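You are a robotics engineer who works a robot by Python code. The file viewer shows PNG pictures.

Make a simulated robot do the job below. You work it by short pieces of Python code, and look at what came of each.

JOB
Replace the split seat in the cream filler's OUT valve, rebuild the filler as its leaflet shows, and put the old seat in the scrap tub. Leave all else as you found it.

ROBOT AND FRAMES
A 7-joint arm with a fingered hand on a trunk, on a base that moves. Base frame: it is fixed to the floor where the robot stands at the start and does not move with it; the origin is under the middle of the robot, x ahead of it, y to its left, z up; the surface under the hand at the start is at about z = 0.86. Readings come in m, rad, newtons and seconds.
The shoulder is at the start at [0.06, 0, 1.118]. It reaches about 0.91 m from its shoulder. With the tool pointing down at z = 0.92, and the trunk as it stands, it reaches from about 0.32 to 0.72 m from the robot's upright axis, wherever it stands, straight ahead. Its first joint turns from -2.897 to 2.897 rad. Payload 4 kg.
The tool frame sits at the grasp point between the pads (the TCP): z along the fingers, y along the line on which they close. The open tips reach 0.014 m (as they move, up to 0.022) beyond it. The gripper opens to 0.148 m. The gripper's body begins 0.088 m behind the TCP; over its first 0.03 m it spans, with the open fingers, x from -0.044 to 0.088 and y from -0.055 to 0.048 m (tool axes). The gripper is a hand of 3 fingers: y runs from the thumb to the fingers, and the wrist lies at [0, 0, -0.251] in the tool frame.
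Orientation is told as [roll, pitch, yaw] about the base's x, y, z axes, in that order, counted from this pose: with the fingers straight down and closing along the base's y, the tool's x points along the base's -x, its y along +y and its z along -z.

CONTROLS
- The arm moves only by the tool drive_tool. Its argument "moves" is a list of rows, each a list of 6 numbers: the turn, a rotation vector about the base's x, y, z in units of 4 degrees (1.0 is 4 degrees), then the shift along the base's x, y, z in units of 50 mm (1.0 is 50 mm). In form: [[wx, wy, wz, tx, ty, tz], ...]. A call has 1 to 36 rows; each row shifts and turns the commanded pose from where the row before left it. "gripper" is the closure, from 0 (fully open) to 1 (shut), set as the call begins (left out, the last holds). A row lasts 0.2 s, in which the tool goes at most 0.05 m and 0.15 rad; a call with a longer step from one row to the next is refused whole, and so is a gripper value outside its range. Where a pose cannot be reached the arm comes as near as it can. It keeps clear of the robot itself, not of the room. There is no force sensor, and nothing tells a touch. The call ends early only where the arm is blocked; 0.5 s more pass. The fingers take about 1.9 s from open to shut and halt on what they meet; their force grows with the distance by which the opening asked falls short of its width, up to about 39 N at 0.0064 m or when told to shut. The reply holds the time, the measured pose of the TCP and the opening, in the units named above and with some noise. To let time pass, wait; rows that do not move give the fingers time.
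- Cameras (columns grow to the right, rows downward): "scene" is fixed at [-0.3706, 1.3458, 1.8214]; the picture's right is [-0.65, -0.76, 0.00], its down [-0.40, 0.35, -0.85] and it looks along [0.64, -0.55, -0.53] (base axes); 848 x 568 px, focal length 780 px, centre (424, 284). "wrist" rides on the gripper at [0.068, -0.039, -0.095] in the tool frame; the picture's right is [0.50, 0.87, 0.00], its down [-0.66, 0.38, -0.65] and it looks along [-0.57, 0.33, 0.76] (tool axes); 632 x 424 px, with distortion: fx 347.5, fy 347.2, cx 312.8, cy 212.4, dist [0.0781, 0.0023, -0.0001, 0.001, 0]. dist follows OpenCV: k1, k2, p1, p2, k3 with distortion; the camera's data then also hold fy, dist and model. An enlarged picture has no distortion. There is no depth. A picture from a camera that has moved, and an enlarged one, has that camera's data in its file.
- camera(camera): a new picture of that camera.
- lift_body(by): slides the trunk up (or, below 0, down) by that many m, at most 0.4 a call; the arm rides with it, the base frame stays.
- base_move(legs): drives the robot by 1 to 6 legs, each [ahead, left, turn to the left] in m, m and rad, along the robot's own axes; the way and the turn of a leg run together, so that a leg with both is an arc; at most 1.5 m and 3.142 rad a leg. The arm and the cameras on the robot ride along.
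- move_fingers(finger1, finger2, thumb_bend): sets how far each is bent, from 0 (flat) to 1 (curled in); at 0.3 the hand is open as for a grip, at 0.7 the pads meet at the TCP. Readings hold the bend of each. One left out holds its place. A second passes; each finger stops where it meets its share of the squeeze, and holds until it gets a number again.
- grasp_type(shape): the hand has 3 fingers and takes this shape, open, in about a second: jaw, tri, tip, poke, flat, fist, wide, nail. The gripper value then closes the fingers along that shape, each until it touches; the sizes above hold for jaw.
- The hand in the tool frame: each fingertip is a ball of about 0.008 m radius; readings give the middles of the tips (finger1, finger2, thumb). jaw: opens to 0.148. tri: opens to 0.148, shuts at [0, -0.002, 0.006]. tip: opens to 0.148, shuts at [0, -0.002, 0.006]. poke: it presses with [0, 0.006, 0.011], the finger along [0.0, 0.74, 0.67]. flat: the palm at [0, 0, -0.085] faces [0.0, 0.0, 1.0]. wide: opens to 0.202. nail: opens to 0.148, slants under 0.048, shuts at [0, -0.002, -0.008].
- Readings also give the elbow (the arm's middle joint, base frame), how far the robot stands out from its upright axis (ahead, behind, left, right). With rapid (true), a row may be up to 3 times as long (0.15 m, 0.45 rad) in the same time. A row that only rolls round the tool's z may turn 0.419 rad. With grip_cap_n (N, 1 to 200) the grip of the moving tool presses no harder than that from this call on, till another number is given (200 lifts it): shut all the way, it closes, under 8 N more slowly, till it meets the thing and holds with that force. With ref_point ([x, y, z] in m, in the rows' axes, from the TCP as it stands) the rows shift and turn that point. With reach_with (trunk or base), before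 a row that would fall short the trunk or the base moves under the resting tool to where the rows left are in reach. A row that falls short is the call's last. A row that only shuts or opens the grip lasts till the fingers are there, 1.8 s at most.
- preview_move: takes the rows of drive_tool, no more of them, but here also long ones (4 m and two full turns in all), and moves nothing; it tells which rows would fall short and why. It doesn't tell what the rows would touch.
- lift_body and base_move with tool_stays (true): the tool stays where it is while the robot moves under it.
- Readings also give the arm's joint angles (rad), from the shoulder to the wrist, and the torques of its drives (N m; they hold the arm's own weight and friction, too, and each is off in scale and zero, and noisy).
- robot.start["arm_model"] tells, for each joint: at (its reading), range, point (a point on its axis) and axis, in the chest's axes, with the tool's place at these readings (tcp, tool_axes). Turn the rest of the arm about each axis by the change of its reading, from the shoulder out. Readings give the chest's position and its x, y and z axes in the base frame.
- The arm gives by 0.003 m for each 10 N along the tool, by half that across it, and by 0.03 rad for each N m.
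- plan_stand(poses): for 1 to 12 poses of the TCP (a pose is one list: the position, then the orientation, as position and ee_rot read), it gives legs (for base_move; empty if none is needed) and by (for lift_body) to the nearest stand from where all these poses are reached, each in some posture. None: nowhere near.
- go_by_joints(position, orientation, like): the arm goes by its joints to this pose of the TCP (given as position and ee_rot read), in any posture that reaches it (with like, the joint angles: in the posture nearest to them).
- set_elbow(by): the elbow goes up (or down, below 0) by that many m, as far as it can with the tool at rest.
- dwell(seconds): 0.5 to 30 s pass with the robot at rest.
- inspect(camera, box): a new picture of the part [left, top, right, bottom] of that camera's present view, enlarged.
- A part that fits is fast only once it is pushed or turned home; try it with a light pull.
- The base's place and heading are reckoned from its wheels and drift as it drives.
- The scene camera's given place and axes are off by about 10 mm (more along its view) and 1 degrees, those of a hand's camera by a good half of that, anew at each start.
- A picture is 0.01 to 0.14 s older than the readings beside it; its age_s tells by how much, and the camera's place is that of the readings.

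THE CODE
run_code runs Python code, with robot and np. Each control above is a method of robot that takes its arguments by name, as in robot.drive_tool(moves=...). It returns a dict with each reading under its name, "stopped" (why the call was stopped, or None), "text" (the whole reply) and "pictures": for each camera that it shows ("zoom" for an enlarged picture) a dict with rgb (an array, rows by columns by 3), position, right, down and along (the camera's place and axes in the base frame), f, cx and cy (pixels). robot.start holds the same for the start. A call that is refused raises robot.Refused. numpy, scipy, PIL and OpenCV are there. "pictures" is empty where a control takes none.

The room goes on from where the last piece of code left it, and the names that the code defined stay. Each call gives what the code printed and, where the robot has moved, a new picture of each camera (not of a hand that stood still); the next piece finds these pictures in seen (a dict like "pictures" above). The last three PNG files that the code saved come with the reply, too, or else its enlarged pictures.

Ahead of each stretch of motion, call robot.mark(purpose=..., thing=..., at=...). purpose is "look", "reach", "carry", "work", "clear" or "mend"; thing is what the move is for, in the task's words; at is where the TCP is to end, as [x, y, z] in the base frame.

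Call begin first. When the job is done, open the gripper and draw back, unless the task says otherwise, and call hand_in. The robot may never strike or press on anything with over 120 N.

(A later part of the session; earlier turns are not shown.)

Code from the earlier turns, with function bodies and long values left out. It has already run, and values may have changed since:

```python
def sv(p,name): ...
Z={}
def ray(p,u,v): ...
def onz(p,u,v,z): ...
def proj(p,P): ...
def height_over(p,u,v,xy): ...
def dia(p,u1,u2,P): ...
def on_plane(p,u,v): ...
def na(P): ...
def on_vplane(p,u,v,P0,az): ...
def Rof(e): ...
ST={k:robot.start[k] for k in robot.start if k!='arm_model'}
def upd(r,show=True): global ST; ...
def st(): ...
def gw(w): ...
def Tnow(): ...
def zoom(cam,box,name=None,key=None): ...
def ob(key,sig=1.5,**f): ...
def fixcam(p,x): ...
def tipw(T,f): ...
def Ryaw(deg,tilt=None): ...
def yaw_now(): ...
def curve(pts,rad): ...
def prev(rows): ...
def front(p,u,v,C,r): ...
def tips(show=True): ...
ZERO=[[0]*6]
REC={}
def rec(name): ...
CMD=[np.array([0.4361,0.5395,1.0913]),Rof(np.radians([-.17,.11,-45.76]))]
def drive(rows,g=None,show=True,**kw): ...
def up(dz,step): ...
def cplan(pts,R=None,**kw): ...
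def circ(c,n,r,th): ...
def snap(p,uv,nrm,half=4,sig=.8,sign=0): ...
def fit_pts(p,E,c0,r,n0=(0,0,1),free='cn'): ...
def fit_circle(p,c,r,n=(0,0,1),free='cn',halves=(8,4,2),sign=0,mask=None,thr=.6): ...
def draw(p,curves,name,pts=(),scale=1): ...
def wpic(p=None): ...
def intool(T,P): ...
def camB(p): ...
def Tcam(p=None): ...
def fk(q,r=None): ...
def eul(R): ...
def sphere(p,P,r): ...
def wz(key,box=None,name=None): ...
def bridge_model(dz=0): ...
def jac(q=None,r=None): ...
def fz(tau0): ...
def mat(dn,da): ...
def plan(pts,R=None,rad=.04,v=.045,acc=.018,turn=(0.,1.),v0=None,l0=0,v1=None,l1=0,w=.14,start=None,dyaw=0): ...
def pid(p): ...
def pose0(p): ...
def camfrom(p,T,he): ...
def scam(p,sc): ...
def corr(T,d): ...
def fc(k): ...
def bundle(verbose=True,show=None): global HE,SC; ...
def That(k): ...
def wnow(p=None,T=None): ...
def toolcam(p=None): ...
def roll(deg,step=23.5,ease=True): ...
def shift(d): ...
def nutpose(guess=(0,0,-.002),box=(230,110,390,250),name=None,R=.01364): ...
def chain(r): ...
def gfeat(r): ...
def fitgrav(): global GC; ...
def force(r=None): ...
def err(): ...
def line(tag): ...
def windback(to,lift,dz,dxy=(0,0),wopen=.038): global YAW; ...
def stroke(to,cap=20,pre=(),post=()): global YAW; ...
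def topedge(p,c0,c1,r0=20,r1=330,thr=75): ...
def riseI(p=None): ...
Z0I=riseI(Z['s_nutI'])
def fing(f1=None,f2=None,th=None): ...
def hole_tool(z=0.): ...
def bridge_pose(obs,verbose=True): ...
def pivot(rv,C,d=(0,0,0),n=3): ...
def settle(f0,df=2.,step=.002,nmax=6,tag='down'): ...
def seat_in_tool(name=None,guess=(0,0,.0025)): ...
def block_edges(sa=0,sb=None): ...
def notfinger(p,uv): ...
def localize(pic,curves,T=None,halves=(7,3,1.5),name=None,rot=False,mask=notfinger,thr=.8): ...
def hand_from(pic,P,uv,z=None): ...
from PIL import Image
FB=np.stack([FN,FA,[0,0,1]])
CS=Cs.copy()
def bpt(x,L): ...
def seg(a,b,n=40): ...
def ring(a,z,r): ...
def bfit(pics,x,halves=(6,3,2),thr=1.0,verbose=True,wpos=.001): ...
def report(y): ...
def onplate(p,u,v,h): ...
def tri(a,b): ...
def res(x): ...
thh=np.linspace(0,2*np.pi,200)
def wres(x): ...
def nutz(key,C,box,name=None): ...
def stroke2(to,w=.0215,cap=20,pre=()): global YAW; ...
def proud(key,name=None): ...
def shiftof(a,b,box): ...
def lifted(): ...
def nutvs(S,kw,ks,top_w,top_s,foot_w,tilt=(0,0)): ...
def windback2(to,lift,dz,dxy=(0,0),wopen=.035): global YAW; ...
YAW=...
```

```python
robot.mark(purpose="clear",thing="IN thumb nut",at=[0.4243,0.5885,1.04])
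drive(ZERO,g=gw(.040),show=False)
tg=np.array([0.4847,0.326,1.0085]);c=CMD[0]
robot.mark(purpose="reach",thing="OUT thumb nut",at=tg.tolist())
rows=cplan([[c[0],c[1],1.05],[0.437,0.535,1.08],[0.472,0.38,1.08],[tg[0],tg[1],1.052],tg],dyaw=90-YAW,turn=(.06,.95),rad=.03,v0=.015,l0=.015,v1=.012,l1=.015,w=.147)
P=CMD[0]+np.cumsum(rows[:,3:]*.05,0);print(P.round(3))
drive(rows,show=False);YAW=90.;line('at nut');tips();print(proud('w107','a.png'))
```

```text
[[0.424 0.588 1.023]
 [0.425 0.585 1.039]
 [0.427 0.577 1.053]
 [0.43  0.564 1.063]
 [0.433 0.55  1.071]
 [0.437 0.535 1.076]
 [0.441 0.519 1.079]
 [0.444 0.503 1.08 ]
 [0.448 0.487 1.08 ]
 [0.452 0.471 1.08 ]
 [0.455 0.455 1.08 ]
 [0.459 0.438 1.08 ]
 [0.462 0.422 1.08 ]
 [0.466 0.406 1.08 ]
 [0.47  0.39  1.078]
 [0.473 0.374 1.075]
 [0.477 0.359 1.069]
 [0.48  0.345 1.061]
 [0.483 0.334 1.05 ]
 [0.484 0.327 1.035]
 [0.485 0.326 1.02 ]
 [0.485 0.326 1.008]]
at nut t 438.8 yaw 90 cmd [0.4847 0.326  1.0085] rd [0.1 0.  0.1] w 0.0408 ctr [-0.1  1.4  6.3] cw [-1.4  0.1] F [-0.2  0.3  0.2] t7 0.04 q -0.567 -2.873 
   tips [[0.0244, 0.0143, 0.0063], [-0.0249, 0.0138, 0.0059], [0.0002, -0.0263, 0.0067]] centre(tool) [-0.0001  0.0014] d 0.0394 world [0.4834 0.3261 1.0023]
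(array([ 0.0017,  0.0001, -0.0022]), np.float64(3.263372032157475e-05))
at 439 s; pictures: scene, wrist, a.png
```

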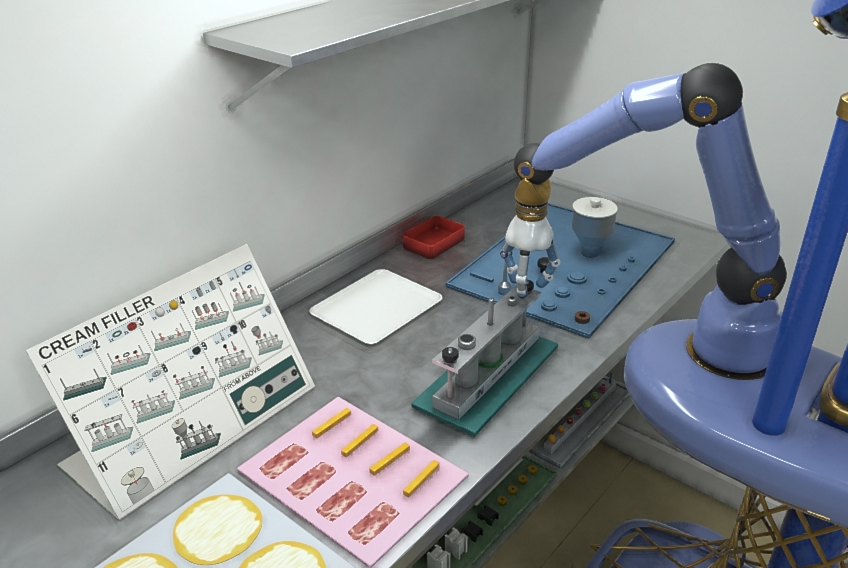

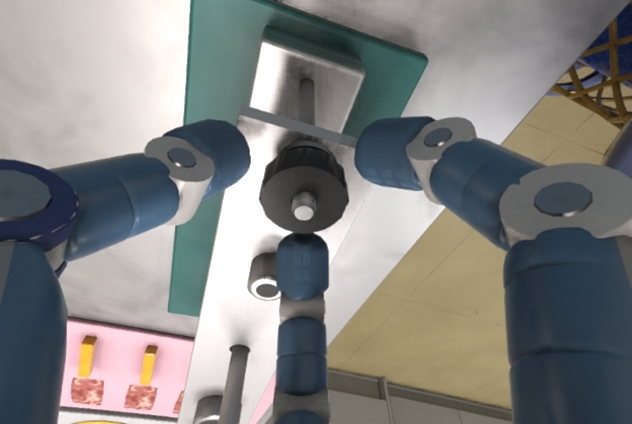

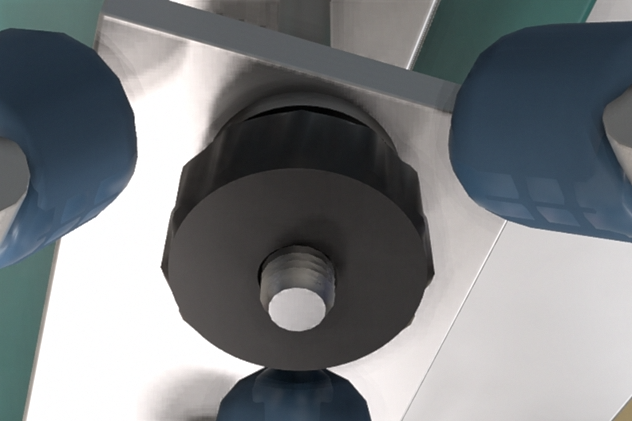

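```python
robot.mark(purpose="work",thing="OUT thumb nut",at=CMD[0].tolist())
def tcheck(k,name):
    line('t');proud(k,name)
    ft=np.array(ST['fingertips']);tw=np.mean(np.degrees(np.arctan2(ft[:,1],ft[:,0]))-[30,150,-90])
    print('  t7',ST['joint torques'][6],'finger twist',round(tw,1));return abs(force()[1])>.17 or abs(tw)>12
drive(ZERO+ZERO+roll(-100,step=17),g=gw(.0205),grip_cap_n=28,show=False);YAW-=100
if not tcheck('w108','a.png'):
    for i in range(3):
        drive(roll(-36,step=12),show=False);YAW-=36
        if tcheck('w109_%d'%i,'bc'[i%2]+'.png'): break
print(lifted())
```

```text
t t 441.6 yaw -10 cmd [0.4847 0.326  1.0085] rd [2.8 0.8 0. ] w 0.0273 ctr [ 1.4 -0.1  4.5] cw [-1.4  0.1] F [ 6.9 -0.9 -2.8] t7 0.4 q -0.899 -1.274 
  t7 0.39 finger twist -6.6
[np.float32(0.33), np.float32(0.43)]
at 442 s; pictures: scene, wrist, a.png
```

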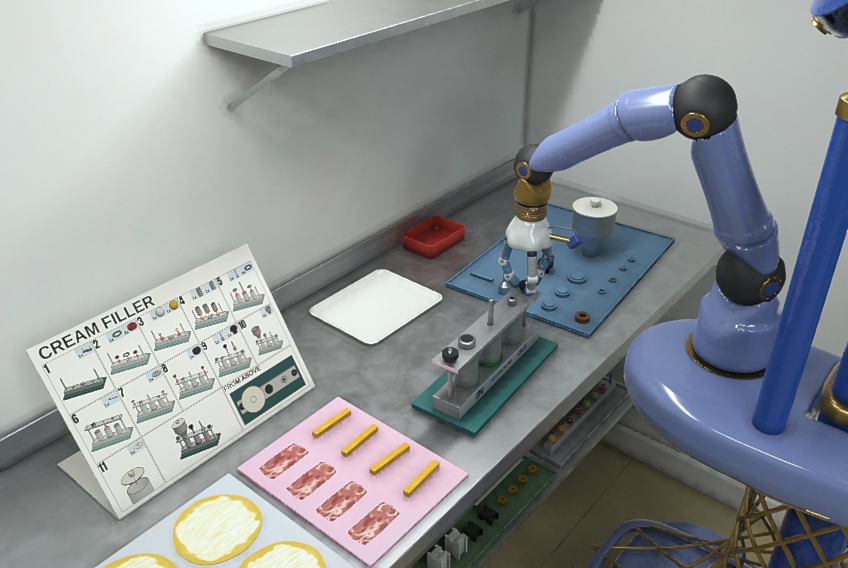

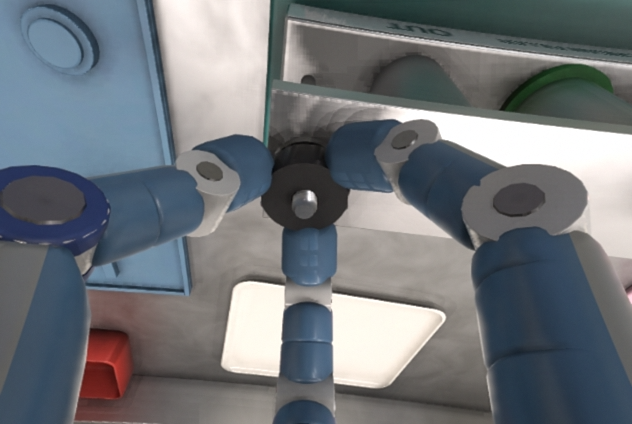

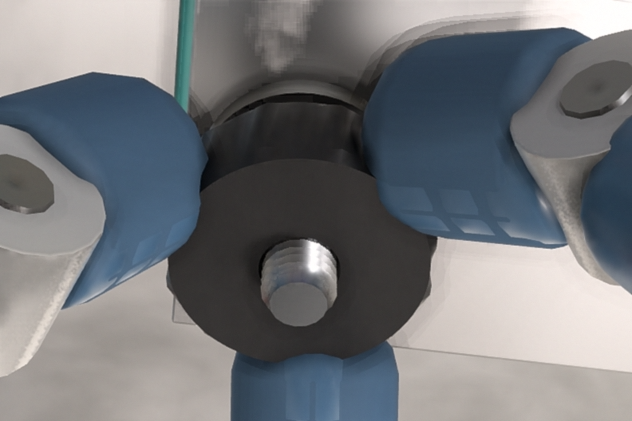

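```python
for k in ['knob_on','knob_hover','knob_park','noz_on','noz_hover','noz_park','hopper_on','hopper_park']:
    s_=REC[k]['st'];print(k,REC[k]['cmd'][0],s_['position'],s_['ee_rot'],s_['gripper_width'],s_['fingertips'])
p=zoom('scene',[490,240,570,305],'b.png','s_k0');ps=fc('s_k0')
robot.mark(purpose="clear",thing="OUT thumb nut",at=[0.4847,0.326,1.04])
drive(ZERO,g=gw(.056),show=False)
tg=np.array([0.634,0.0865,0.8965]);c=CMD[0]
robot.mark(purpose="reach",thing="knob",at=tg.tolist())
rows=cplan([[c[0],c[1],1.052],[0.56,0.19,1.03],[tg[0],tg[1],0.975],tg],dyaw=-46-YAW,turn=(.15,.85),rad=.03,v0=.015,l0=.015,v1=.015,l1=.025)
P=CMD[0]+np.cumsum(rows[:,3:]*.05,0);print(P.round(3))
drive(rows,show=False);YAW=-46.;line('at knob');tips();zoom('wrist',[210,90,400,270],'a.png','w110');zoom('scene',[520,240,575,290],'c.png','s_k1')
```

```text
knob_on [0.4545 0.4587 1.062 ] [0.4542, 0.4586, 1.0598] [-0.001, -0.003, -0.8] 0.0338 [[0.0206, 0.0113, 0.0054], [-0.0192, 0.0115, 0.0043], [-0.0003, -0.0236, 0.0051]]
knob_hover [0.4545 0.4587 1.115 ] [0.4548, 0.4596, 1.1148] [-0.001, -0.003, -0.8] 0.0339 [[0.0199, 0.0102, 0.0058], [-0.0192, 0.0115, 0.0043], [0.0009, -0.0238, 0.0055]]
knob_park [0.6342 0.0867 0.895 ] [0.635, 0.086, 0.8972] [-0.001, -0.003, -0.8] 0.0339 [[0.0187, 0.0091, 0.0049], [-0.0206, 0.0099, 0.0048], [0.0009, -0.0238, 0.0055]]
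noz_on [0.4729 0.3784 1.0096] [0.4733, 0.3791, 1.0111] [-0.005, -0.001, -0.49] 0.022 [[0.0164, 0.0096, 0.0059], [-0.0164, 0.0091, 0.0059], [-0.0009, -0.0197, 0.0062]]
noz_hover [0.4729 0.3784 1.0336] [0.4734, 0.3788, 1.0334] [-0.003, 0.0, -0.489] 0.0224 [[0.0164, 0.0096, 0.0059], [-0.0164, 0.0091, 0.0065], [0.0004, -0.0192, 0.0057]]
noz_park [0.6386 0.2191 0.887 ] [0.6368, 0.2215, 0.8876] [-0.001, -0.005, -0.487] 0.0228 [[0.0149, 0.0094, 0.0053], [-0.0157, 0.0089, 0.0055], [0.0001, -0.0198, 0.006]]
hopper_on [0.4352 0.5377 1.091 ] [0.4358, 0.5379, 1.0902] [-0.004, -0.001, -0.797] 0.0913 [[0.0442, 0.0248, 0.0061], [-0.047, 0.0285, 0.0058], [0.0, -0.0547, 0.0063]]
hopper_park [ 0.6141 -0.0568  0.9667] [0.612, -0.0567, 0.969] [0.007, -0.005, -0.802] 0.0837 [[0.0392, 0.0208, 0.0048], [-0.046, 0.0287, 0.0066], [-0.0002, -0.0507, 0.0046]]
[[0.485 0.326 1.022]
 [0.488 0.32  1.043]
 [0.506 0.287 1.046]
 [0.528 0.248 1.039]
 [0.549 0.21  1.033]
 [0.572 0.174 1.021]
 [0.595 0.141 1.004]
 [0.619 0.107 0.986]
 [0.634 0.087 0.954]
 [0.634 0.086 0.926]
 [0.634 0.086 0.91 ]
 [0.634 0.086 0.896]]
at knob t 446.0 yaw -46 cmd [0.634  0.0865 0.8965] rd [-0.2 -0.1  0.5] w 0.0562 ctr [-0.  -0.3  6.1] cw [-0.2 -0.2] F [-0.3 -0.   0.2] t7 -0.02 q -0.827 -1.445 
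   tips [[0.0309, 0.0186, 0.0057], [-0.0312, 0.0182, 0.0059], [-0.0002, -0.0365, 0.0067]] centre(tool) [-0.     -0.0003] d 0.0565 world [0.6336 0.0862 0.8909]
at 446 s; pictures: scene, wrist, b.png, a.png, c.png
```

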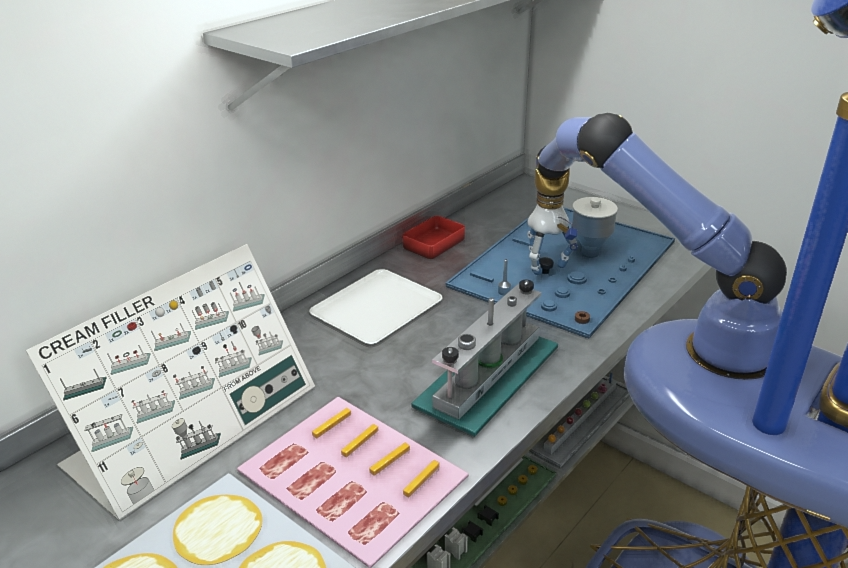

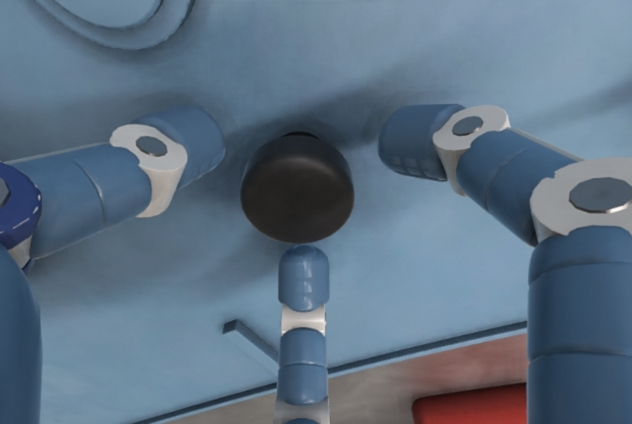

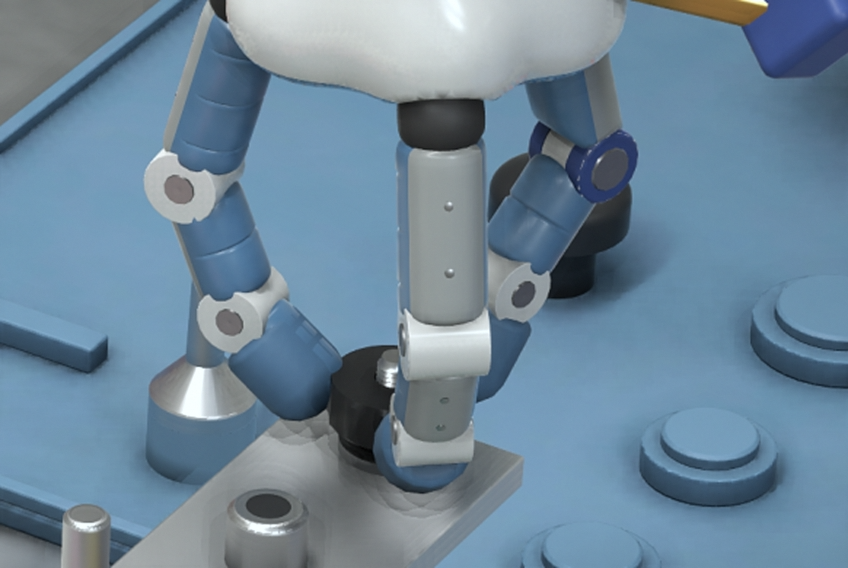

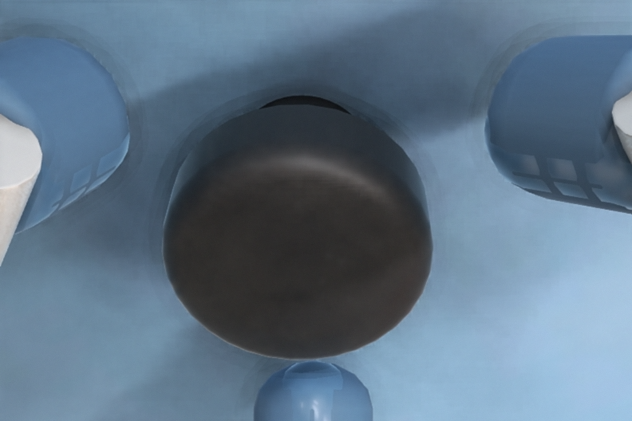

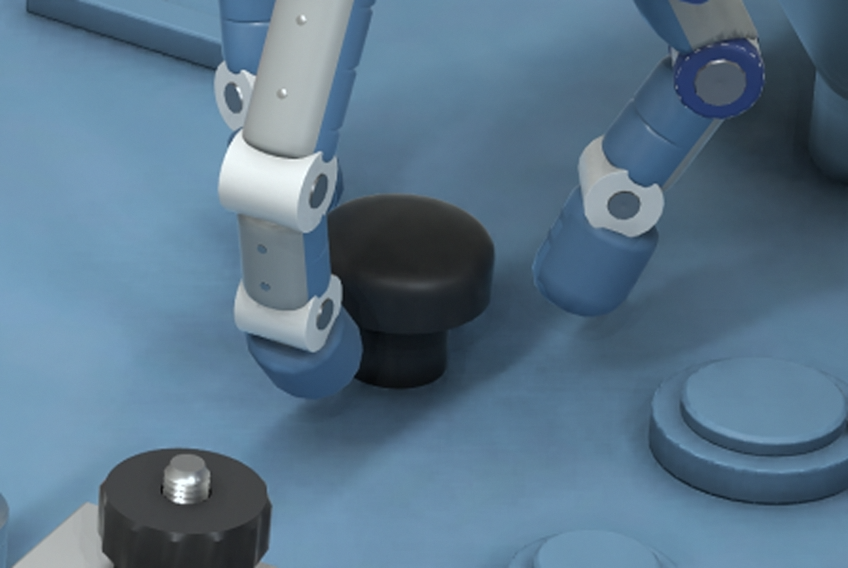

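```python
def knobpose(p,guess=(0,0,.001),name=None):
    "centre of the knob head's upper rim in the tool frame, from its far outline"
    q=toolcam(p);uv=proj(q,np.array(guess))[0]
    c,n,r,e=fit_circle(q,np.array(guess,float),.019,free='c',halves=(12,6,2),mask=lambda u,v:v>uv[1]-10);return c,e
q=toolcam(Z['w110']);print(knobpose(Z['w110']))
c,e=knobpose(Z['w110'])
draw(q,[circ(c,[0,0,1],.019,thh),circ(c+[0,0,.011],[0,0,1],.019,thh),circ(c+[0,0,.027],[0,0,1],.0105,thh)],'a.png',pts=[[0,0,0]],scale=2)
ims=[REC[k]['wrist']['rgb'][70:280,190:420] for k in ['knob_on','knob_hover','knob_park']]+[robot.camera(camera='wrist')['pictures']['wrist']['rgb'][70:280,190:420]]
Image.fromarray(np.hstack(ims)).resize((1840,420),Image.BICUBIC).save('b.png')
T=pose0(Z['w110']);print(tipw(T,c))
ps=fc('s_k1');print(onz(ps,402,360,.869),dia(ps,357,447,onz(ps,402,360,.869)))
```

```text
(array([-0.0037,  0.0005,  0.003 ]), np.float64(7.917586393210024e-05))
[0.6372 0.0839 0.8941]
[0.6339 0.0819 0.869 ] 0.01862694490240339
at 446 s; pictures: a.png, b.png
```

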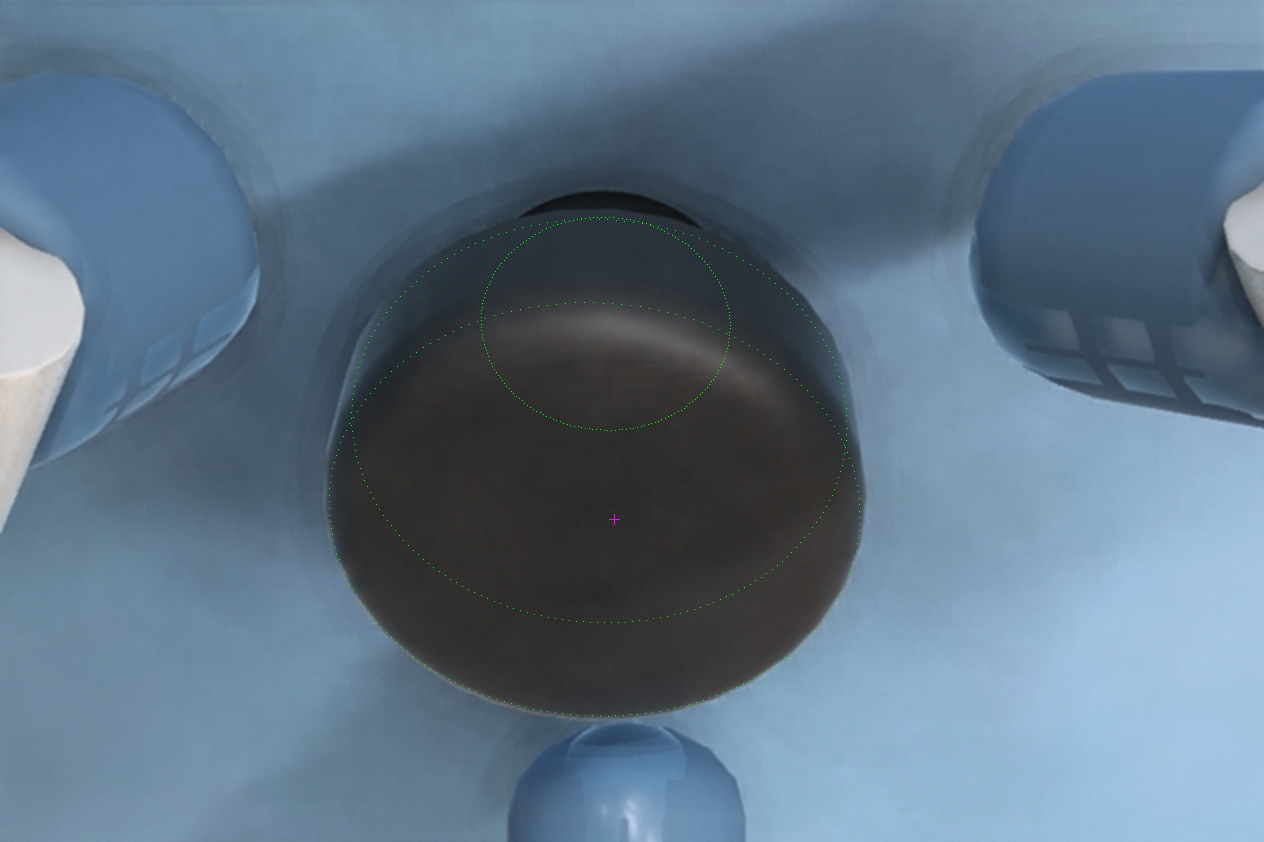

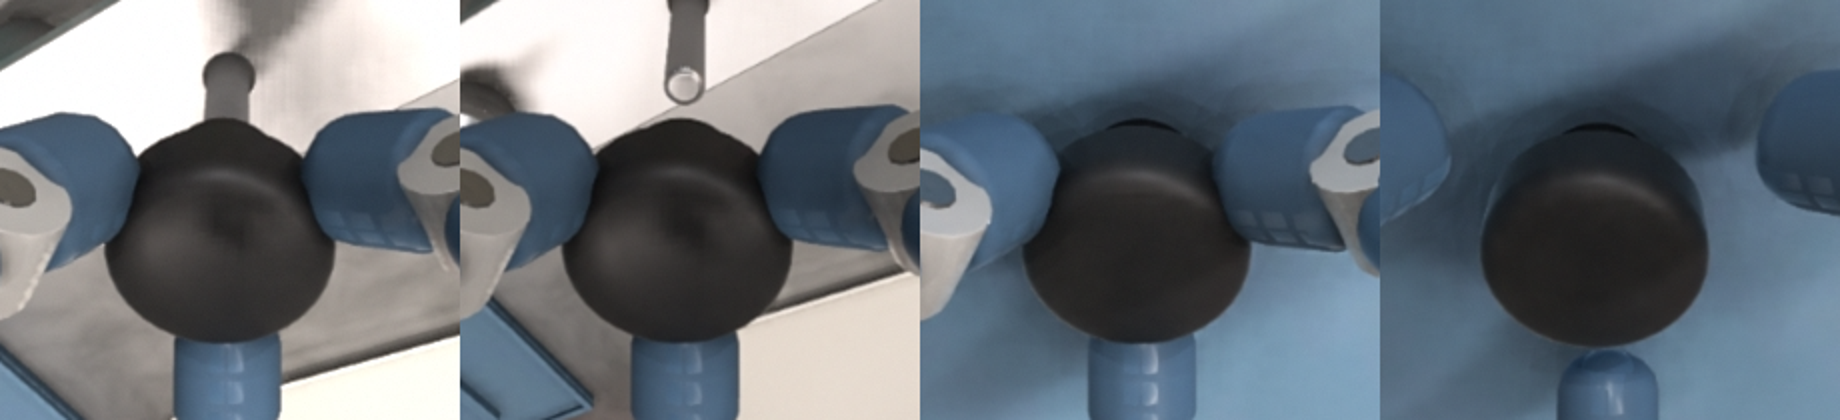

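```python
drive(shift([.0005,-.0012,0])+ZERO*3,g=gw(.031),grip_cap_n=22,show=False);line('grip');tips()
p=zoom('wrist',[210,90,400,270],'a.png','w111');print(knobpose(p))
if ST['gripper_width']<.037:
    tg=np.array([0.4550,0.4578,1.080]);c=CMD[0]
    robot.mark(purpose="carry",thing="knob",at=tg.tolist())
    rows=cplan([[c[0],c[1],0.99],[0.55,0.26,1.085],[tg[0]+.008,tg[1]-.018,1.102],tg],rad=.035,v0=.015,l0=.015,v1=.012,l1=.015)
    P=CMD[0]+np.cumsum(rows[:,3:]*.05,0);print(P.round(3))
    drive(rows,show=False);line('hover');tips()
    zoom('wrist',[210,50,400,270],'b.png','w112');zoom('scene',[465,270,520,322],'c.png','s_k2')
```

```text
grip t 447.2 yaw -46 cmd [0.6345 0.0853 0.8965] rd [0.6 1.9 1. ] w 0.0371 ctr [-0.2 -1.   3.6] cw [-0.5 -0.9] F [-0.4  0.2  1.3] t7 -0.03 q -0.827 -1.445 
   tips [[0.0193, 0.0106, 0.003], [-0.0196, 0.0109, 0.0038], [0.0001, -0.0237, 0.0039]] centre(tool) [-0.0002 -0.001 ] d 0.0294 world [0.6346 0.0863 0.8939]
(array([-0.0029,  0.0008,  0.0033]), np.float64(0.00010779165624369771))
at 447 s; pictures: scene, wrist, a.png
```

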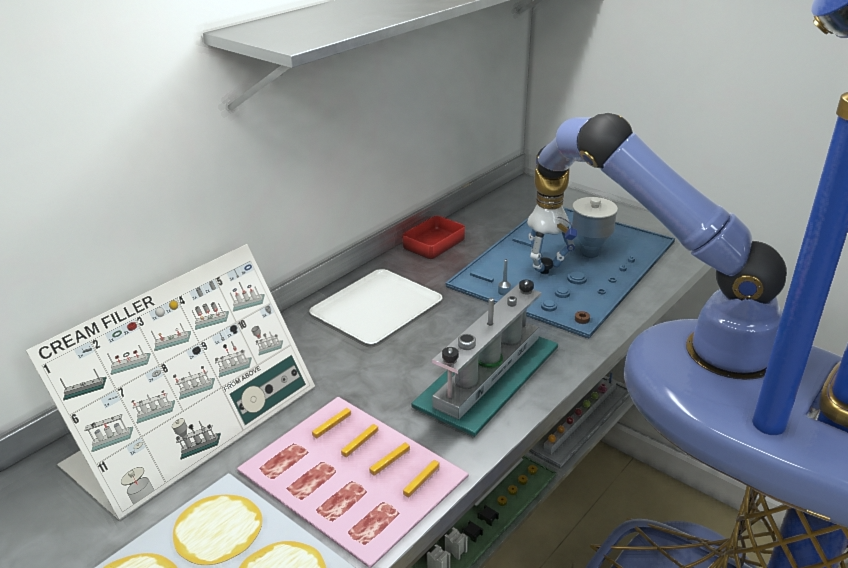

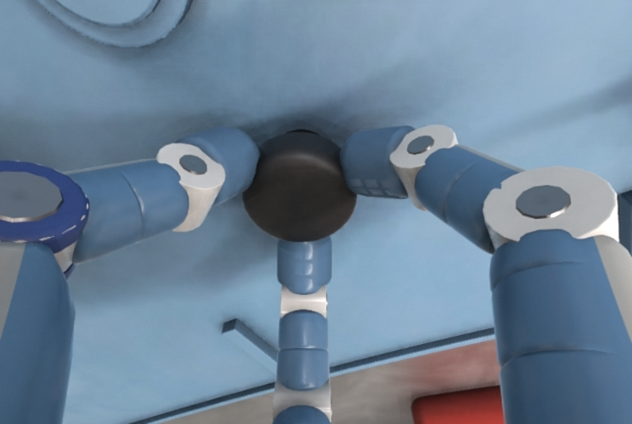

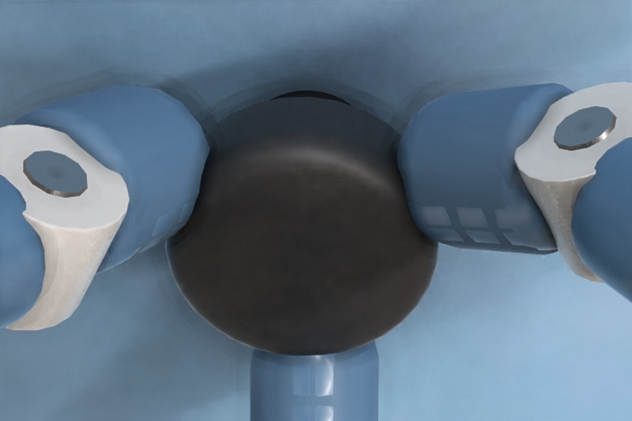

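```python
tg=np.array([0.4550,0.4578,1.080]);c=CMD[0]
robot.mark(purpose="carry",thing="knob",at=tg.tolist())
rows=cplan([[c[0],c[1],0.99],[0.55,0.26,1.085],[tg[0]+.008,tg[1]-.018,1.102],tg],rad=.035,v0=.015,l0=.015,v1=.012,l1=.015)
P=CMD[0]+np.cumsum(rows[:,3:]*.05,0);print(P.round(3))
drive(rows,show=False);line('hover');tips()
zoom('wrist',[210,50,400,270],'b.png','w112');zoom('scene',[465,270,520,322],'c.png','s_k2')
```

```text
[[0.634 0.085 0.91 ]
 [0.634 0.085 0.932]
 [0.634 0.087 0.97 ]
 [0.622 0.11  1.004]
 [0.605 0.146 1.023]
 [0.588 0.181 1.042]
 [0.571 0.217 1.061]
 [0.554 0.253 1.079]
 [0.535 0.291 1.088]
 [0.516 0.33  1.092]
 [0.497 0.37  1.095]
 [0.478 0.409 1.099]
 [0.464 0.437 1.095]
 [0.458 0.45  1.088]
 [0.455 0.458 1.08 ]]
hover t 450.6 yaw -46 cmd [0.455  0.4578 1.08  ] rd [-2.9  2.6  1.2] w 0.0371 ctr [-0.2 -0.5  3.8] cw [-0.2 -0.5] F [-0.2 -0.   0.1] t7 -0.03 q -1.115 -0.414 
   tips [[0.0193, 0.0106, 0.003], [-0.0196, 0.0109, 0.0038], [0.0, -0.023, 0.0045]] centre(tool) [-0.0002 -0.0005] d 0.029 world [0.4519 0.4599 1.0774]
at 451 s; pictures: scene, wrist, b.png, c.png
```

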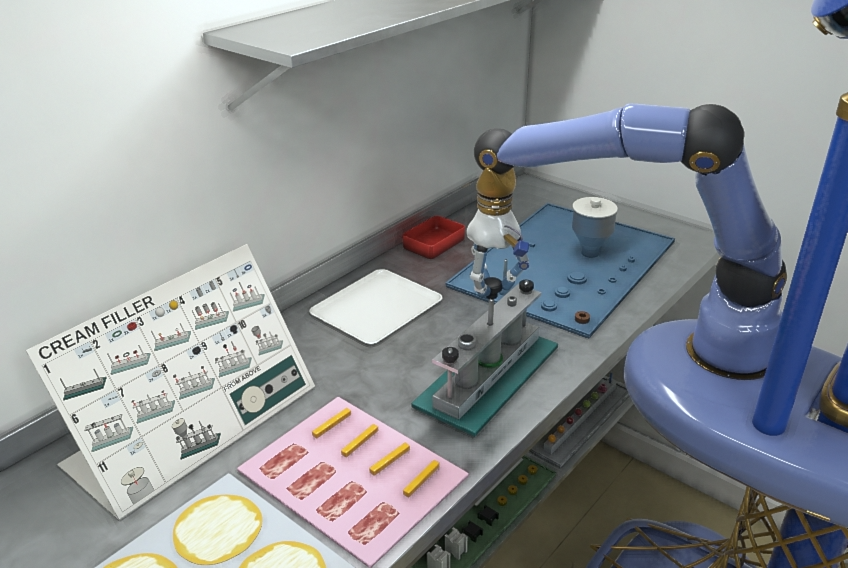

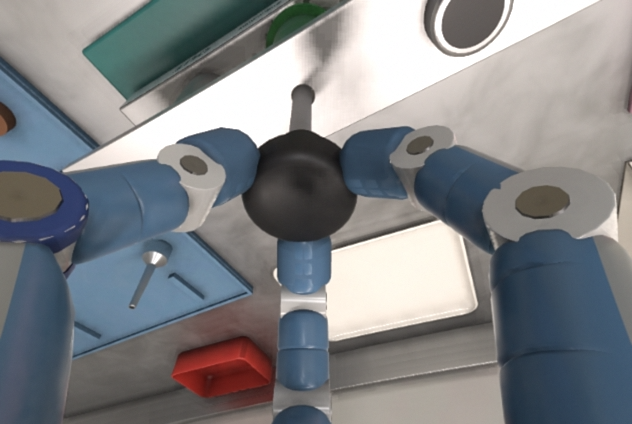

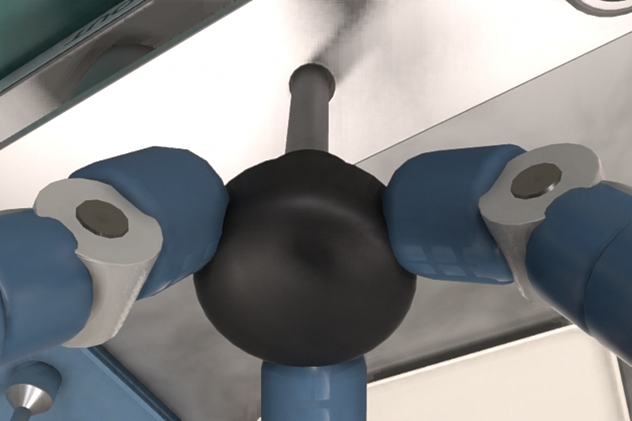

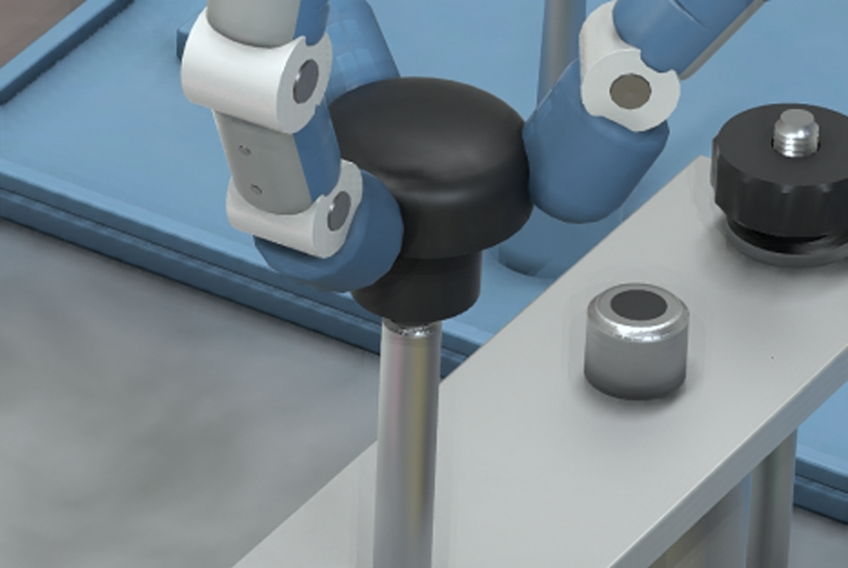

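```python
p9=fc('s_b9')
cb,_,rs,e=fit_circle(p9,onz(p9,517,536,.869),.0105,free='r',halves=(5,3,2),mask=lambda u,v:v>533);print('stem',cb,rs,e)
ch,_,rh,e=fit_circle(p9,cb+[0,0,.014],.0187,free='r',halves=(8,4,2),mask=lambda u,v:v>474 and not 470<u<565);print('head',ch,rh,e)
print('head bottom height',height_over(p9,520,515.5,cb[:2]+.0187*np.array([-.72,.69]))[2]-.869)
ps=fc('s_k2');pz=wnow(Z['w112']);T=pose0(Z['w112']);q=toolcam(Z['w112'])
rodT=onz(ps,412,318,1.0456)
cr,_,rr,e=fit_circle(ps,np.array([.455,.458,1.0442]),.005,free='',halves=(5,3),mask=lambda u,v:v>322);print('rod',FB@(cr-CS)*1e3)
print('rod lateral at z 1.04, 1.01',[ (proj(ps,[cr[0],cr[1],z])[0]) for z in (1.04,1.01)])
ck,_,rk,e=fit_circle(q,np.array([-.001,0,0.0005]),.0185,free='c',halves=(12,6,2),mask=lambda u,v:v>275);print('knob rim in tool',ck,e)
hole=onz(pz,312.5,84,.9907);print('hole by wrist',FB@(hole-CS)*1e3,' hole by scene',FB@(onz(fc('s_n17'),668.5,30.5,.9907)-CS)*1e3)
for z in (1.051,1.052,1.053,1.054):
    c,_,r,e=fit_circle(ps,onz(ps,417,286,z),rs,free='',halves=(6,3,2),mask=lambda u,v:v>290 and not(380<u<445 and v>316));print(z,'stem bottom',FB@(c-CS)*1e3,e)
print('tcp',FB@(T[0]-CS)*1e3,'rim',FB@(tipw(T,ck)-CS)*1e3)
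draw(ps,[circ(c,[0,0,1],rs,thh),circ(cr,[0,0,1],.005,thh),circ(c+[0,0,.014],[0,0,1],.0187,thh)],'a.png',scale=2)
```

```text
stem [0.6349 0.0835 0.869 ] 0.010836249306919114 3.600891136958367e-05
head [0.6391 0.0782 0.883 ] 0.018908100389703624 3.0300714515303296e-05
head bottom height 0.01738002930088811
rod [ 0.6011 -0.4192 53.5   ]
rod lateral at z 1.04, 1.01 [array([410.7108, 340.4494]), array([404.6826, 489.2985])]
knob rim in tool [-0.0008 -0.0003  0.0005] 0.00010627607136687311
hole by wrist [-0.8266  1.1903  0.    ]  hole by scene [0.3614 0.8431 0.    ]
1.051 stem bottom [ 0.1659 -0.127  60.3   ] 2.334320075793317e-05
1.052 stem bottom [-0.5906  1.1925 61.3   ] 2.4185058060767484e-05
1.053 stem bottom [-1.3474  2.5144 62.3   ] 2.9725665296447684e-05
1.054 stem bottom [-2.1061  3.8397 63.3   ] 3.49920898712764e-05
tcp [-1.7479  3.0543 90.9029] rim [-1.5704  2.2264 90.4108]
at 451 s; pictures: a.png
```

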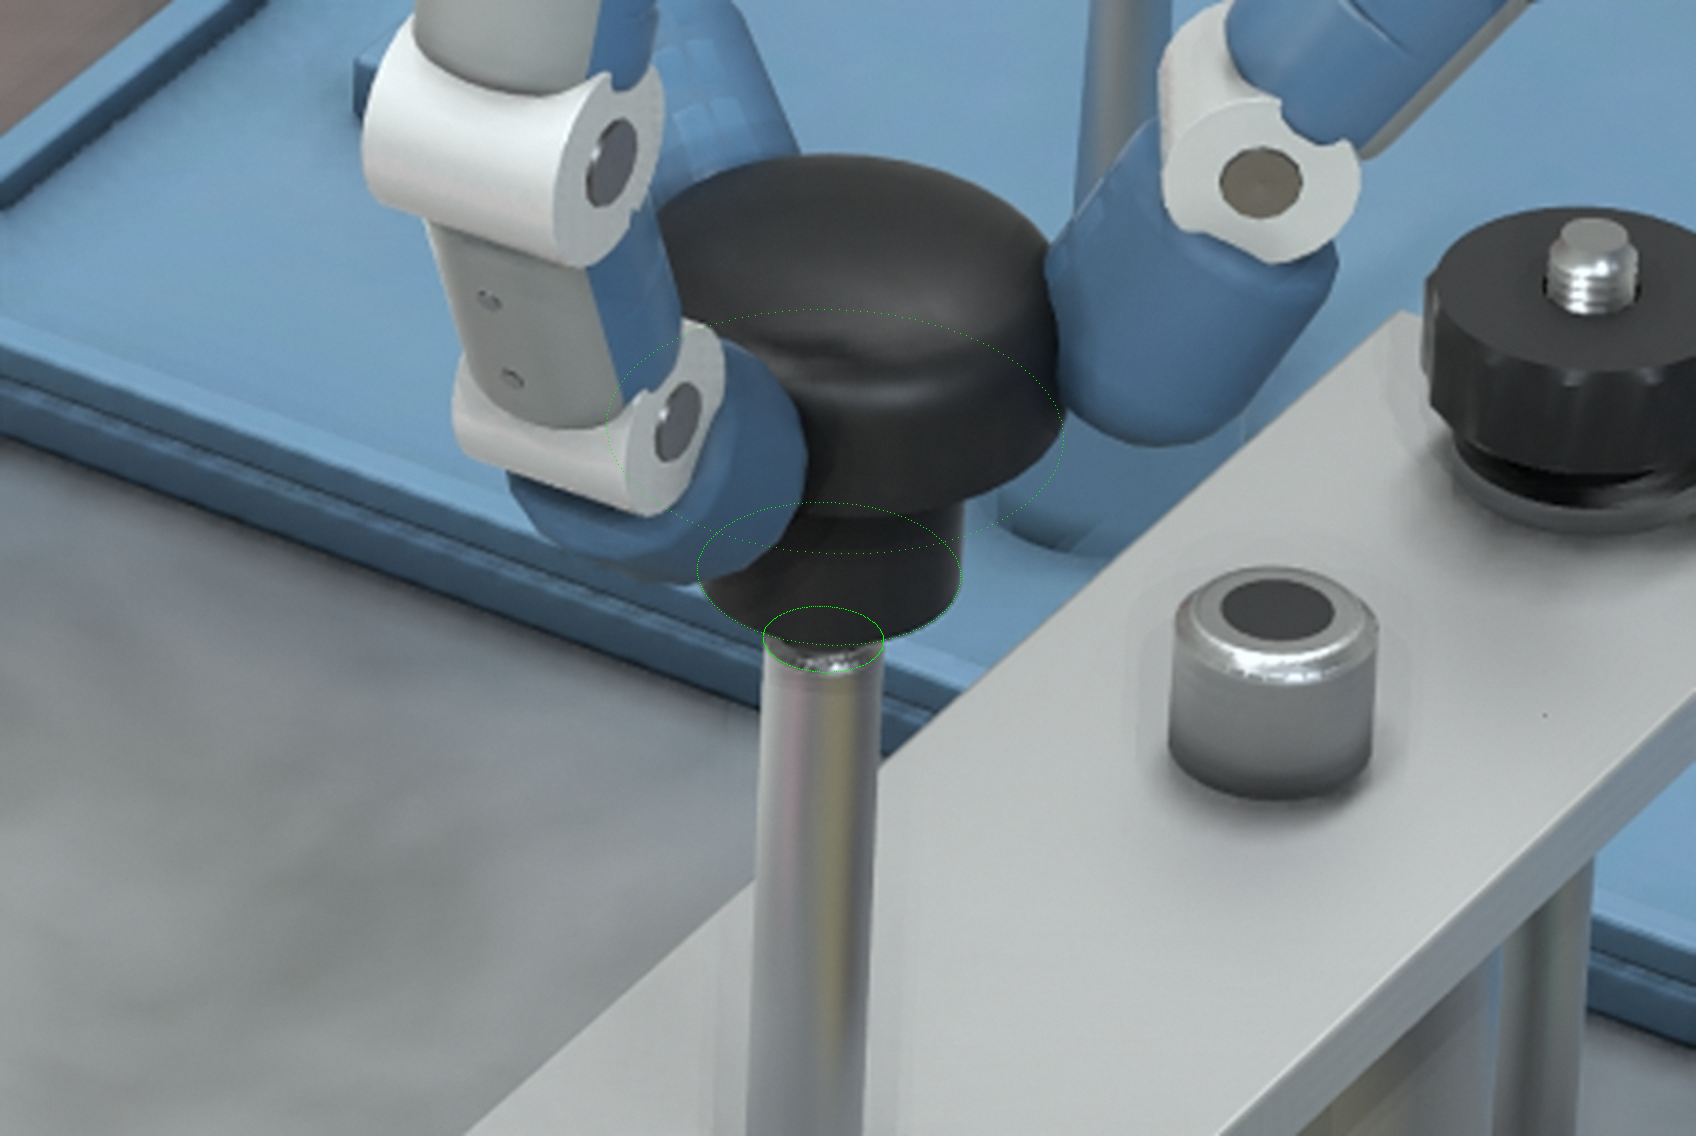

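```python
drive(shift([.0009,-.0006,-.003])+up(-.003,.003),show=False);line('near')
def knobvs(kw,ks,hole_uv,stem_uv):
    ps=fc(ks);pz=wnow(Z[kw]);T=pose0(Z[kw]);q=toolcam(Z[kw])
    ck,_,rk,e=fit_circle(q,np.array([-.001,0,0.0005]),.0185,free='c',halves=(12,6,2),mask=lambda u,v:v>275)
    ch,_,rh,e=fit_circle(pz,onz(pz,*hole_uv,.9907),.00645,free='',halves=(4,2),mask=lambda u,v:v<hole_uv[1]+6)
    d=np.array([.00036,.00084,0])-FB@(ch-CS);rim=FB@(tipw(T,ck)-CS)+d;print('rim by wrist',rim*1e3,'ck',ck)
    for z in np.array([-.001,0,.001])+rim[2]+.9907-.0285:
        c,_,r,e=fit_circle(ps,onz(ps,*stem_uv,z),rs,free='',halves=(6,3,2),mask=lambda u,v:v>stem_uv[1]+4 and not(380<u<445));print(round(z,4),'stem bottom',FB@(c-CS)*1e3,e)
zoom('wrist',[210,50,400,270],'b.png','w113');zoom('scene',[465,270,520,322],'c.png','s_k3')
knobvs('w112','s_k2',(312.5,84),(417,286))
```

```text
near t 451.3 yaw -46 cmd [0.4559 0.4572 1.074 ] rd [-1.8  0.9  1.9] w 0.0371 ctr [-0.2 -0.5  3.8] cw [-0.2 -0.5] F [-0.  -0.4  1.6] t7 0.06 q -1.108 -0.424 
rim by wrist [-0.8935  2.415  90.4108] ck [-0.0008 -0.0003  0.0005]
1.0516 stem bottom [-0.2948  0.6783 60.9108] 2.9338019206105737e-05
1.0526 stem bottom [-1.0536  2.0005 61.9108] 3.0451066176599706e-05
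1.0536 stem bottom [-1.8115  3.325  62.9108] 3.273691074035488e-05
at 451 s; pictures: scene, wrist, b.png, c.png
```

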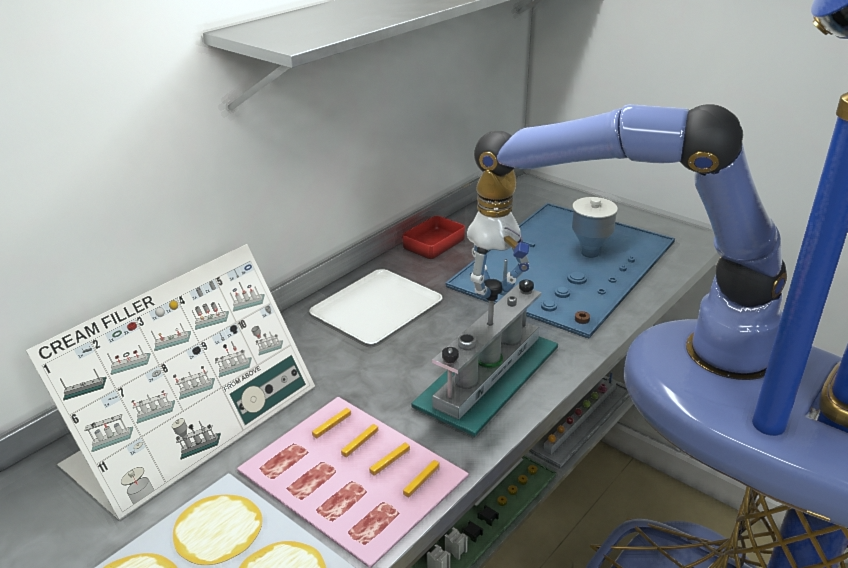

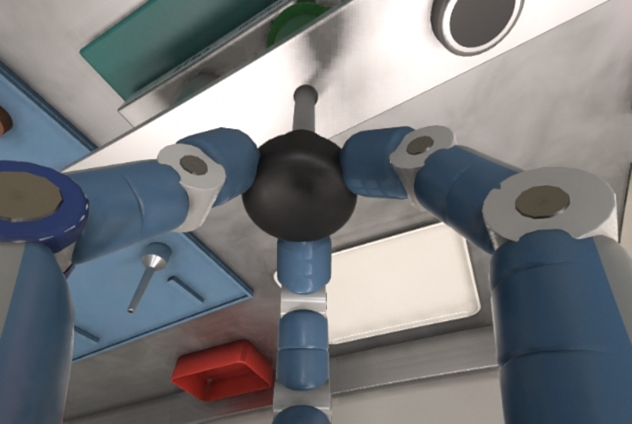

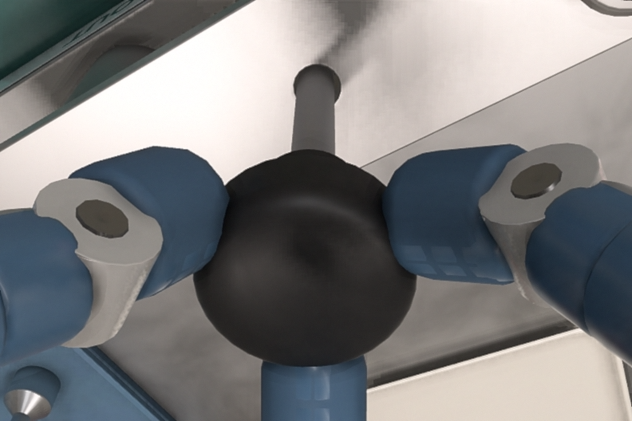

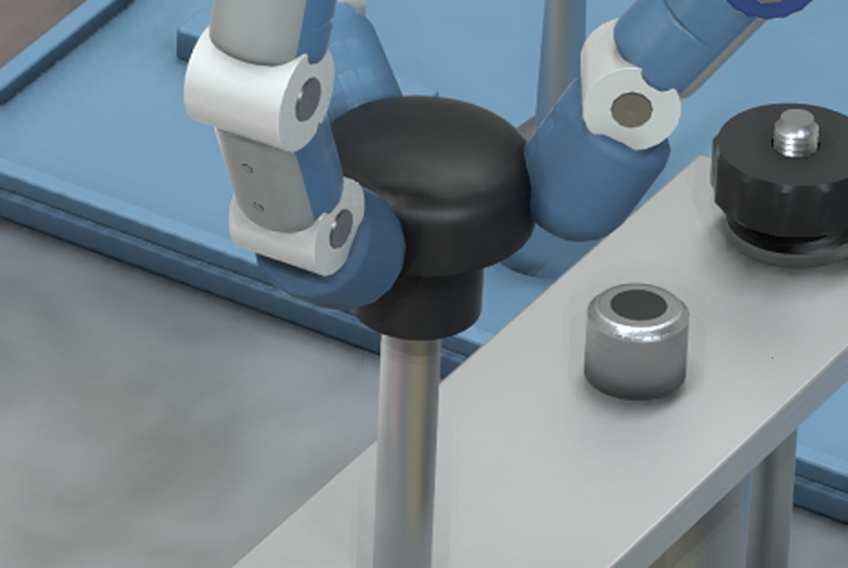

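```python
knobvs('w113','s_k3',(317.5,85.5),(419,304))
```

```text
rim by wrist [ 0.173   0.1264 84.5691] ck [-0.0008 -0.0003  0.0005]
1.0458 stem bottom [ 1.1536 -2.6757 55.0691] 3.431813267045728e-05
1.0468 stem bottom [ 0.4004 -1.3526 56.0691] 3.728273612720306e-05
1.0478 stem bottom [-0.3509 -0.0388 57.0691] 4.356254437739692e-05
at 451 s; pictures: none, as the robot has not moved
```

```python
robot.mark(purpose="work",thing="knob",at=[0.456,0.4576,1.057])
drive(shift([.0001,.0004,-.002])+up(-.005,.0025),show=False);f,_=line('in')
if f[2]<12:
    drive(up(-.0075,.0025),show=False);f,_=line('in2')
tips();zoom('scene',[465,270,520,322],'a.png','s_k4');zoom('wrist',[210,50,400,270],'b.png','w114')
q=fc('s_nohop');u,v=proj(q,[.455,.458,1.05])[0];print(u,v,q['f'])
Image.fromarray(q['rgb']).crop((int(u-110),int(v-100),int(u+110),int(v+100))).resize((660,600),Image.BICUBIC).save('c.png')
```

```text
in t 452.2 yaw -46 cmd [0.456  0.4576 1.067 ] rd [-1.3 -0.1 -0.3] w 0.0371 ctr [-0.2 -0.5  3.8] cw [-0.2 -0.5] F [0.2 0.1 0.2] t7 0.02 q -1.098 -0.435 
in2 t 453.3 yaw -46 cmd [0.456  0.4576 1.0595] rd [-0.4 -0.9  1.7] w 0.0371 ctr [-0.2 -1.3  3.5] cw [-0.8 -1.1] F [0.1 0.1 1.1] t7 0.01 q -1.091 -0.44 
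   tips [[0.0193, 0.0106, 0.003], [-0.0196, 0.0109, 0.0038], [-0.0002, -0.0242, 0.0038]] centre(tool) [-0.0002 -0.0013] d 0.0298 world [0.4548 0.4556 1.0577]
406.6047240805565 132.0387350885125 3853.9
at 453 s; pictures: scene, wrist, a.png, b.png, c.png
```

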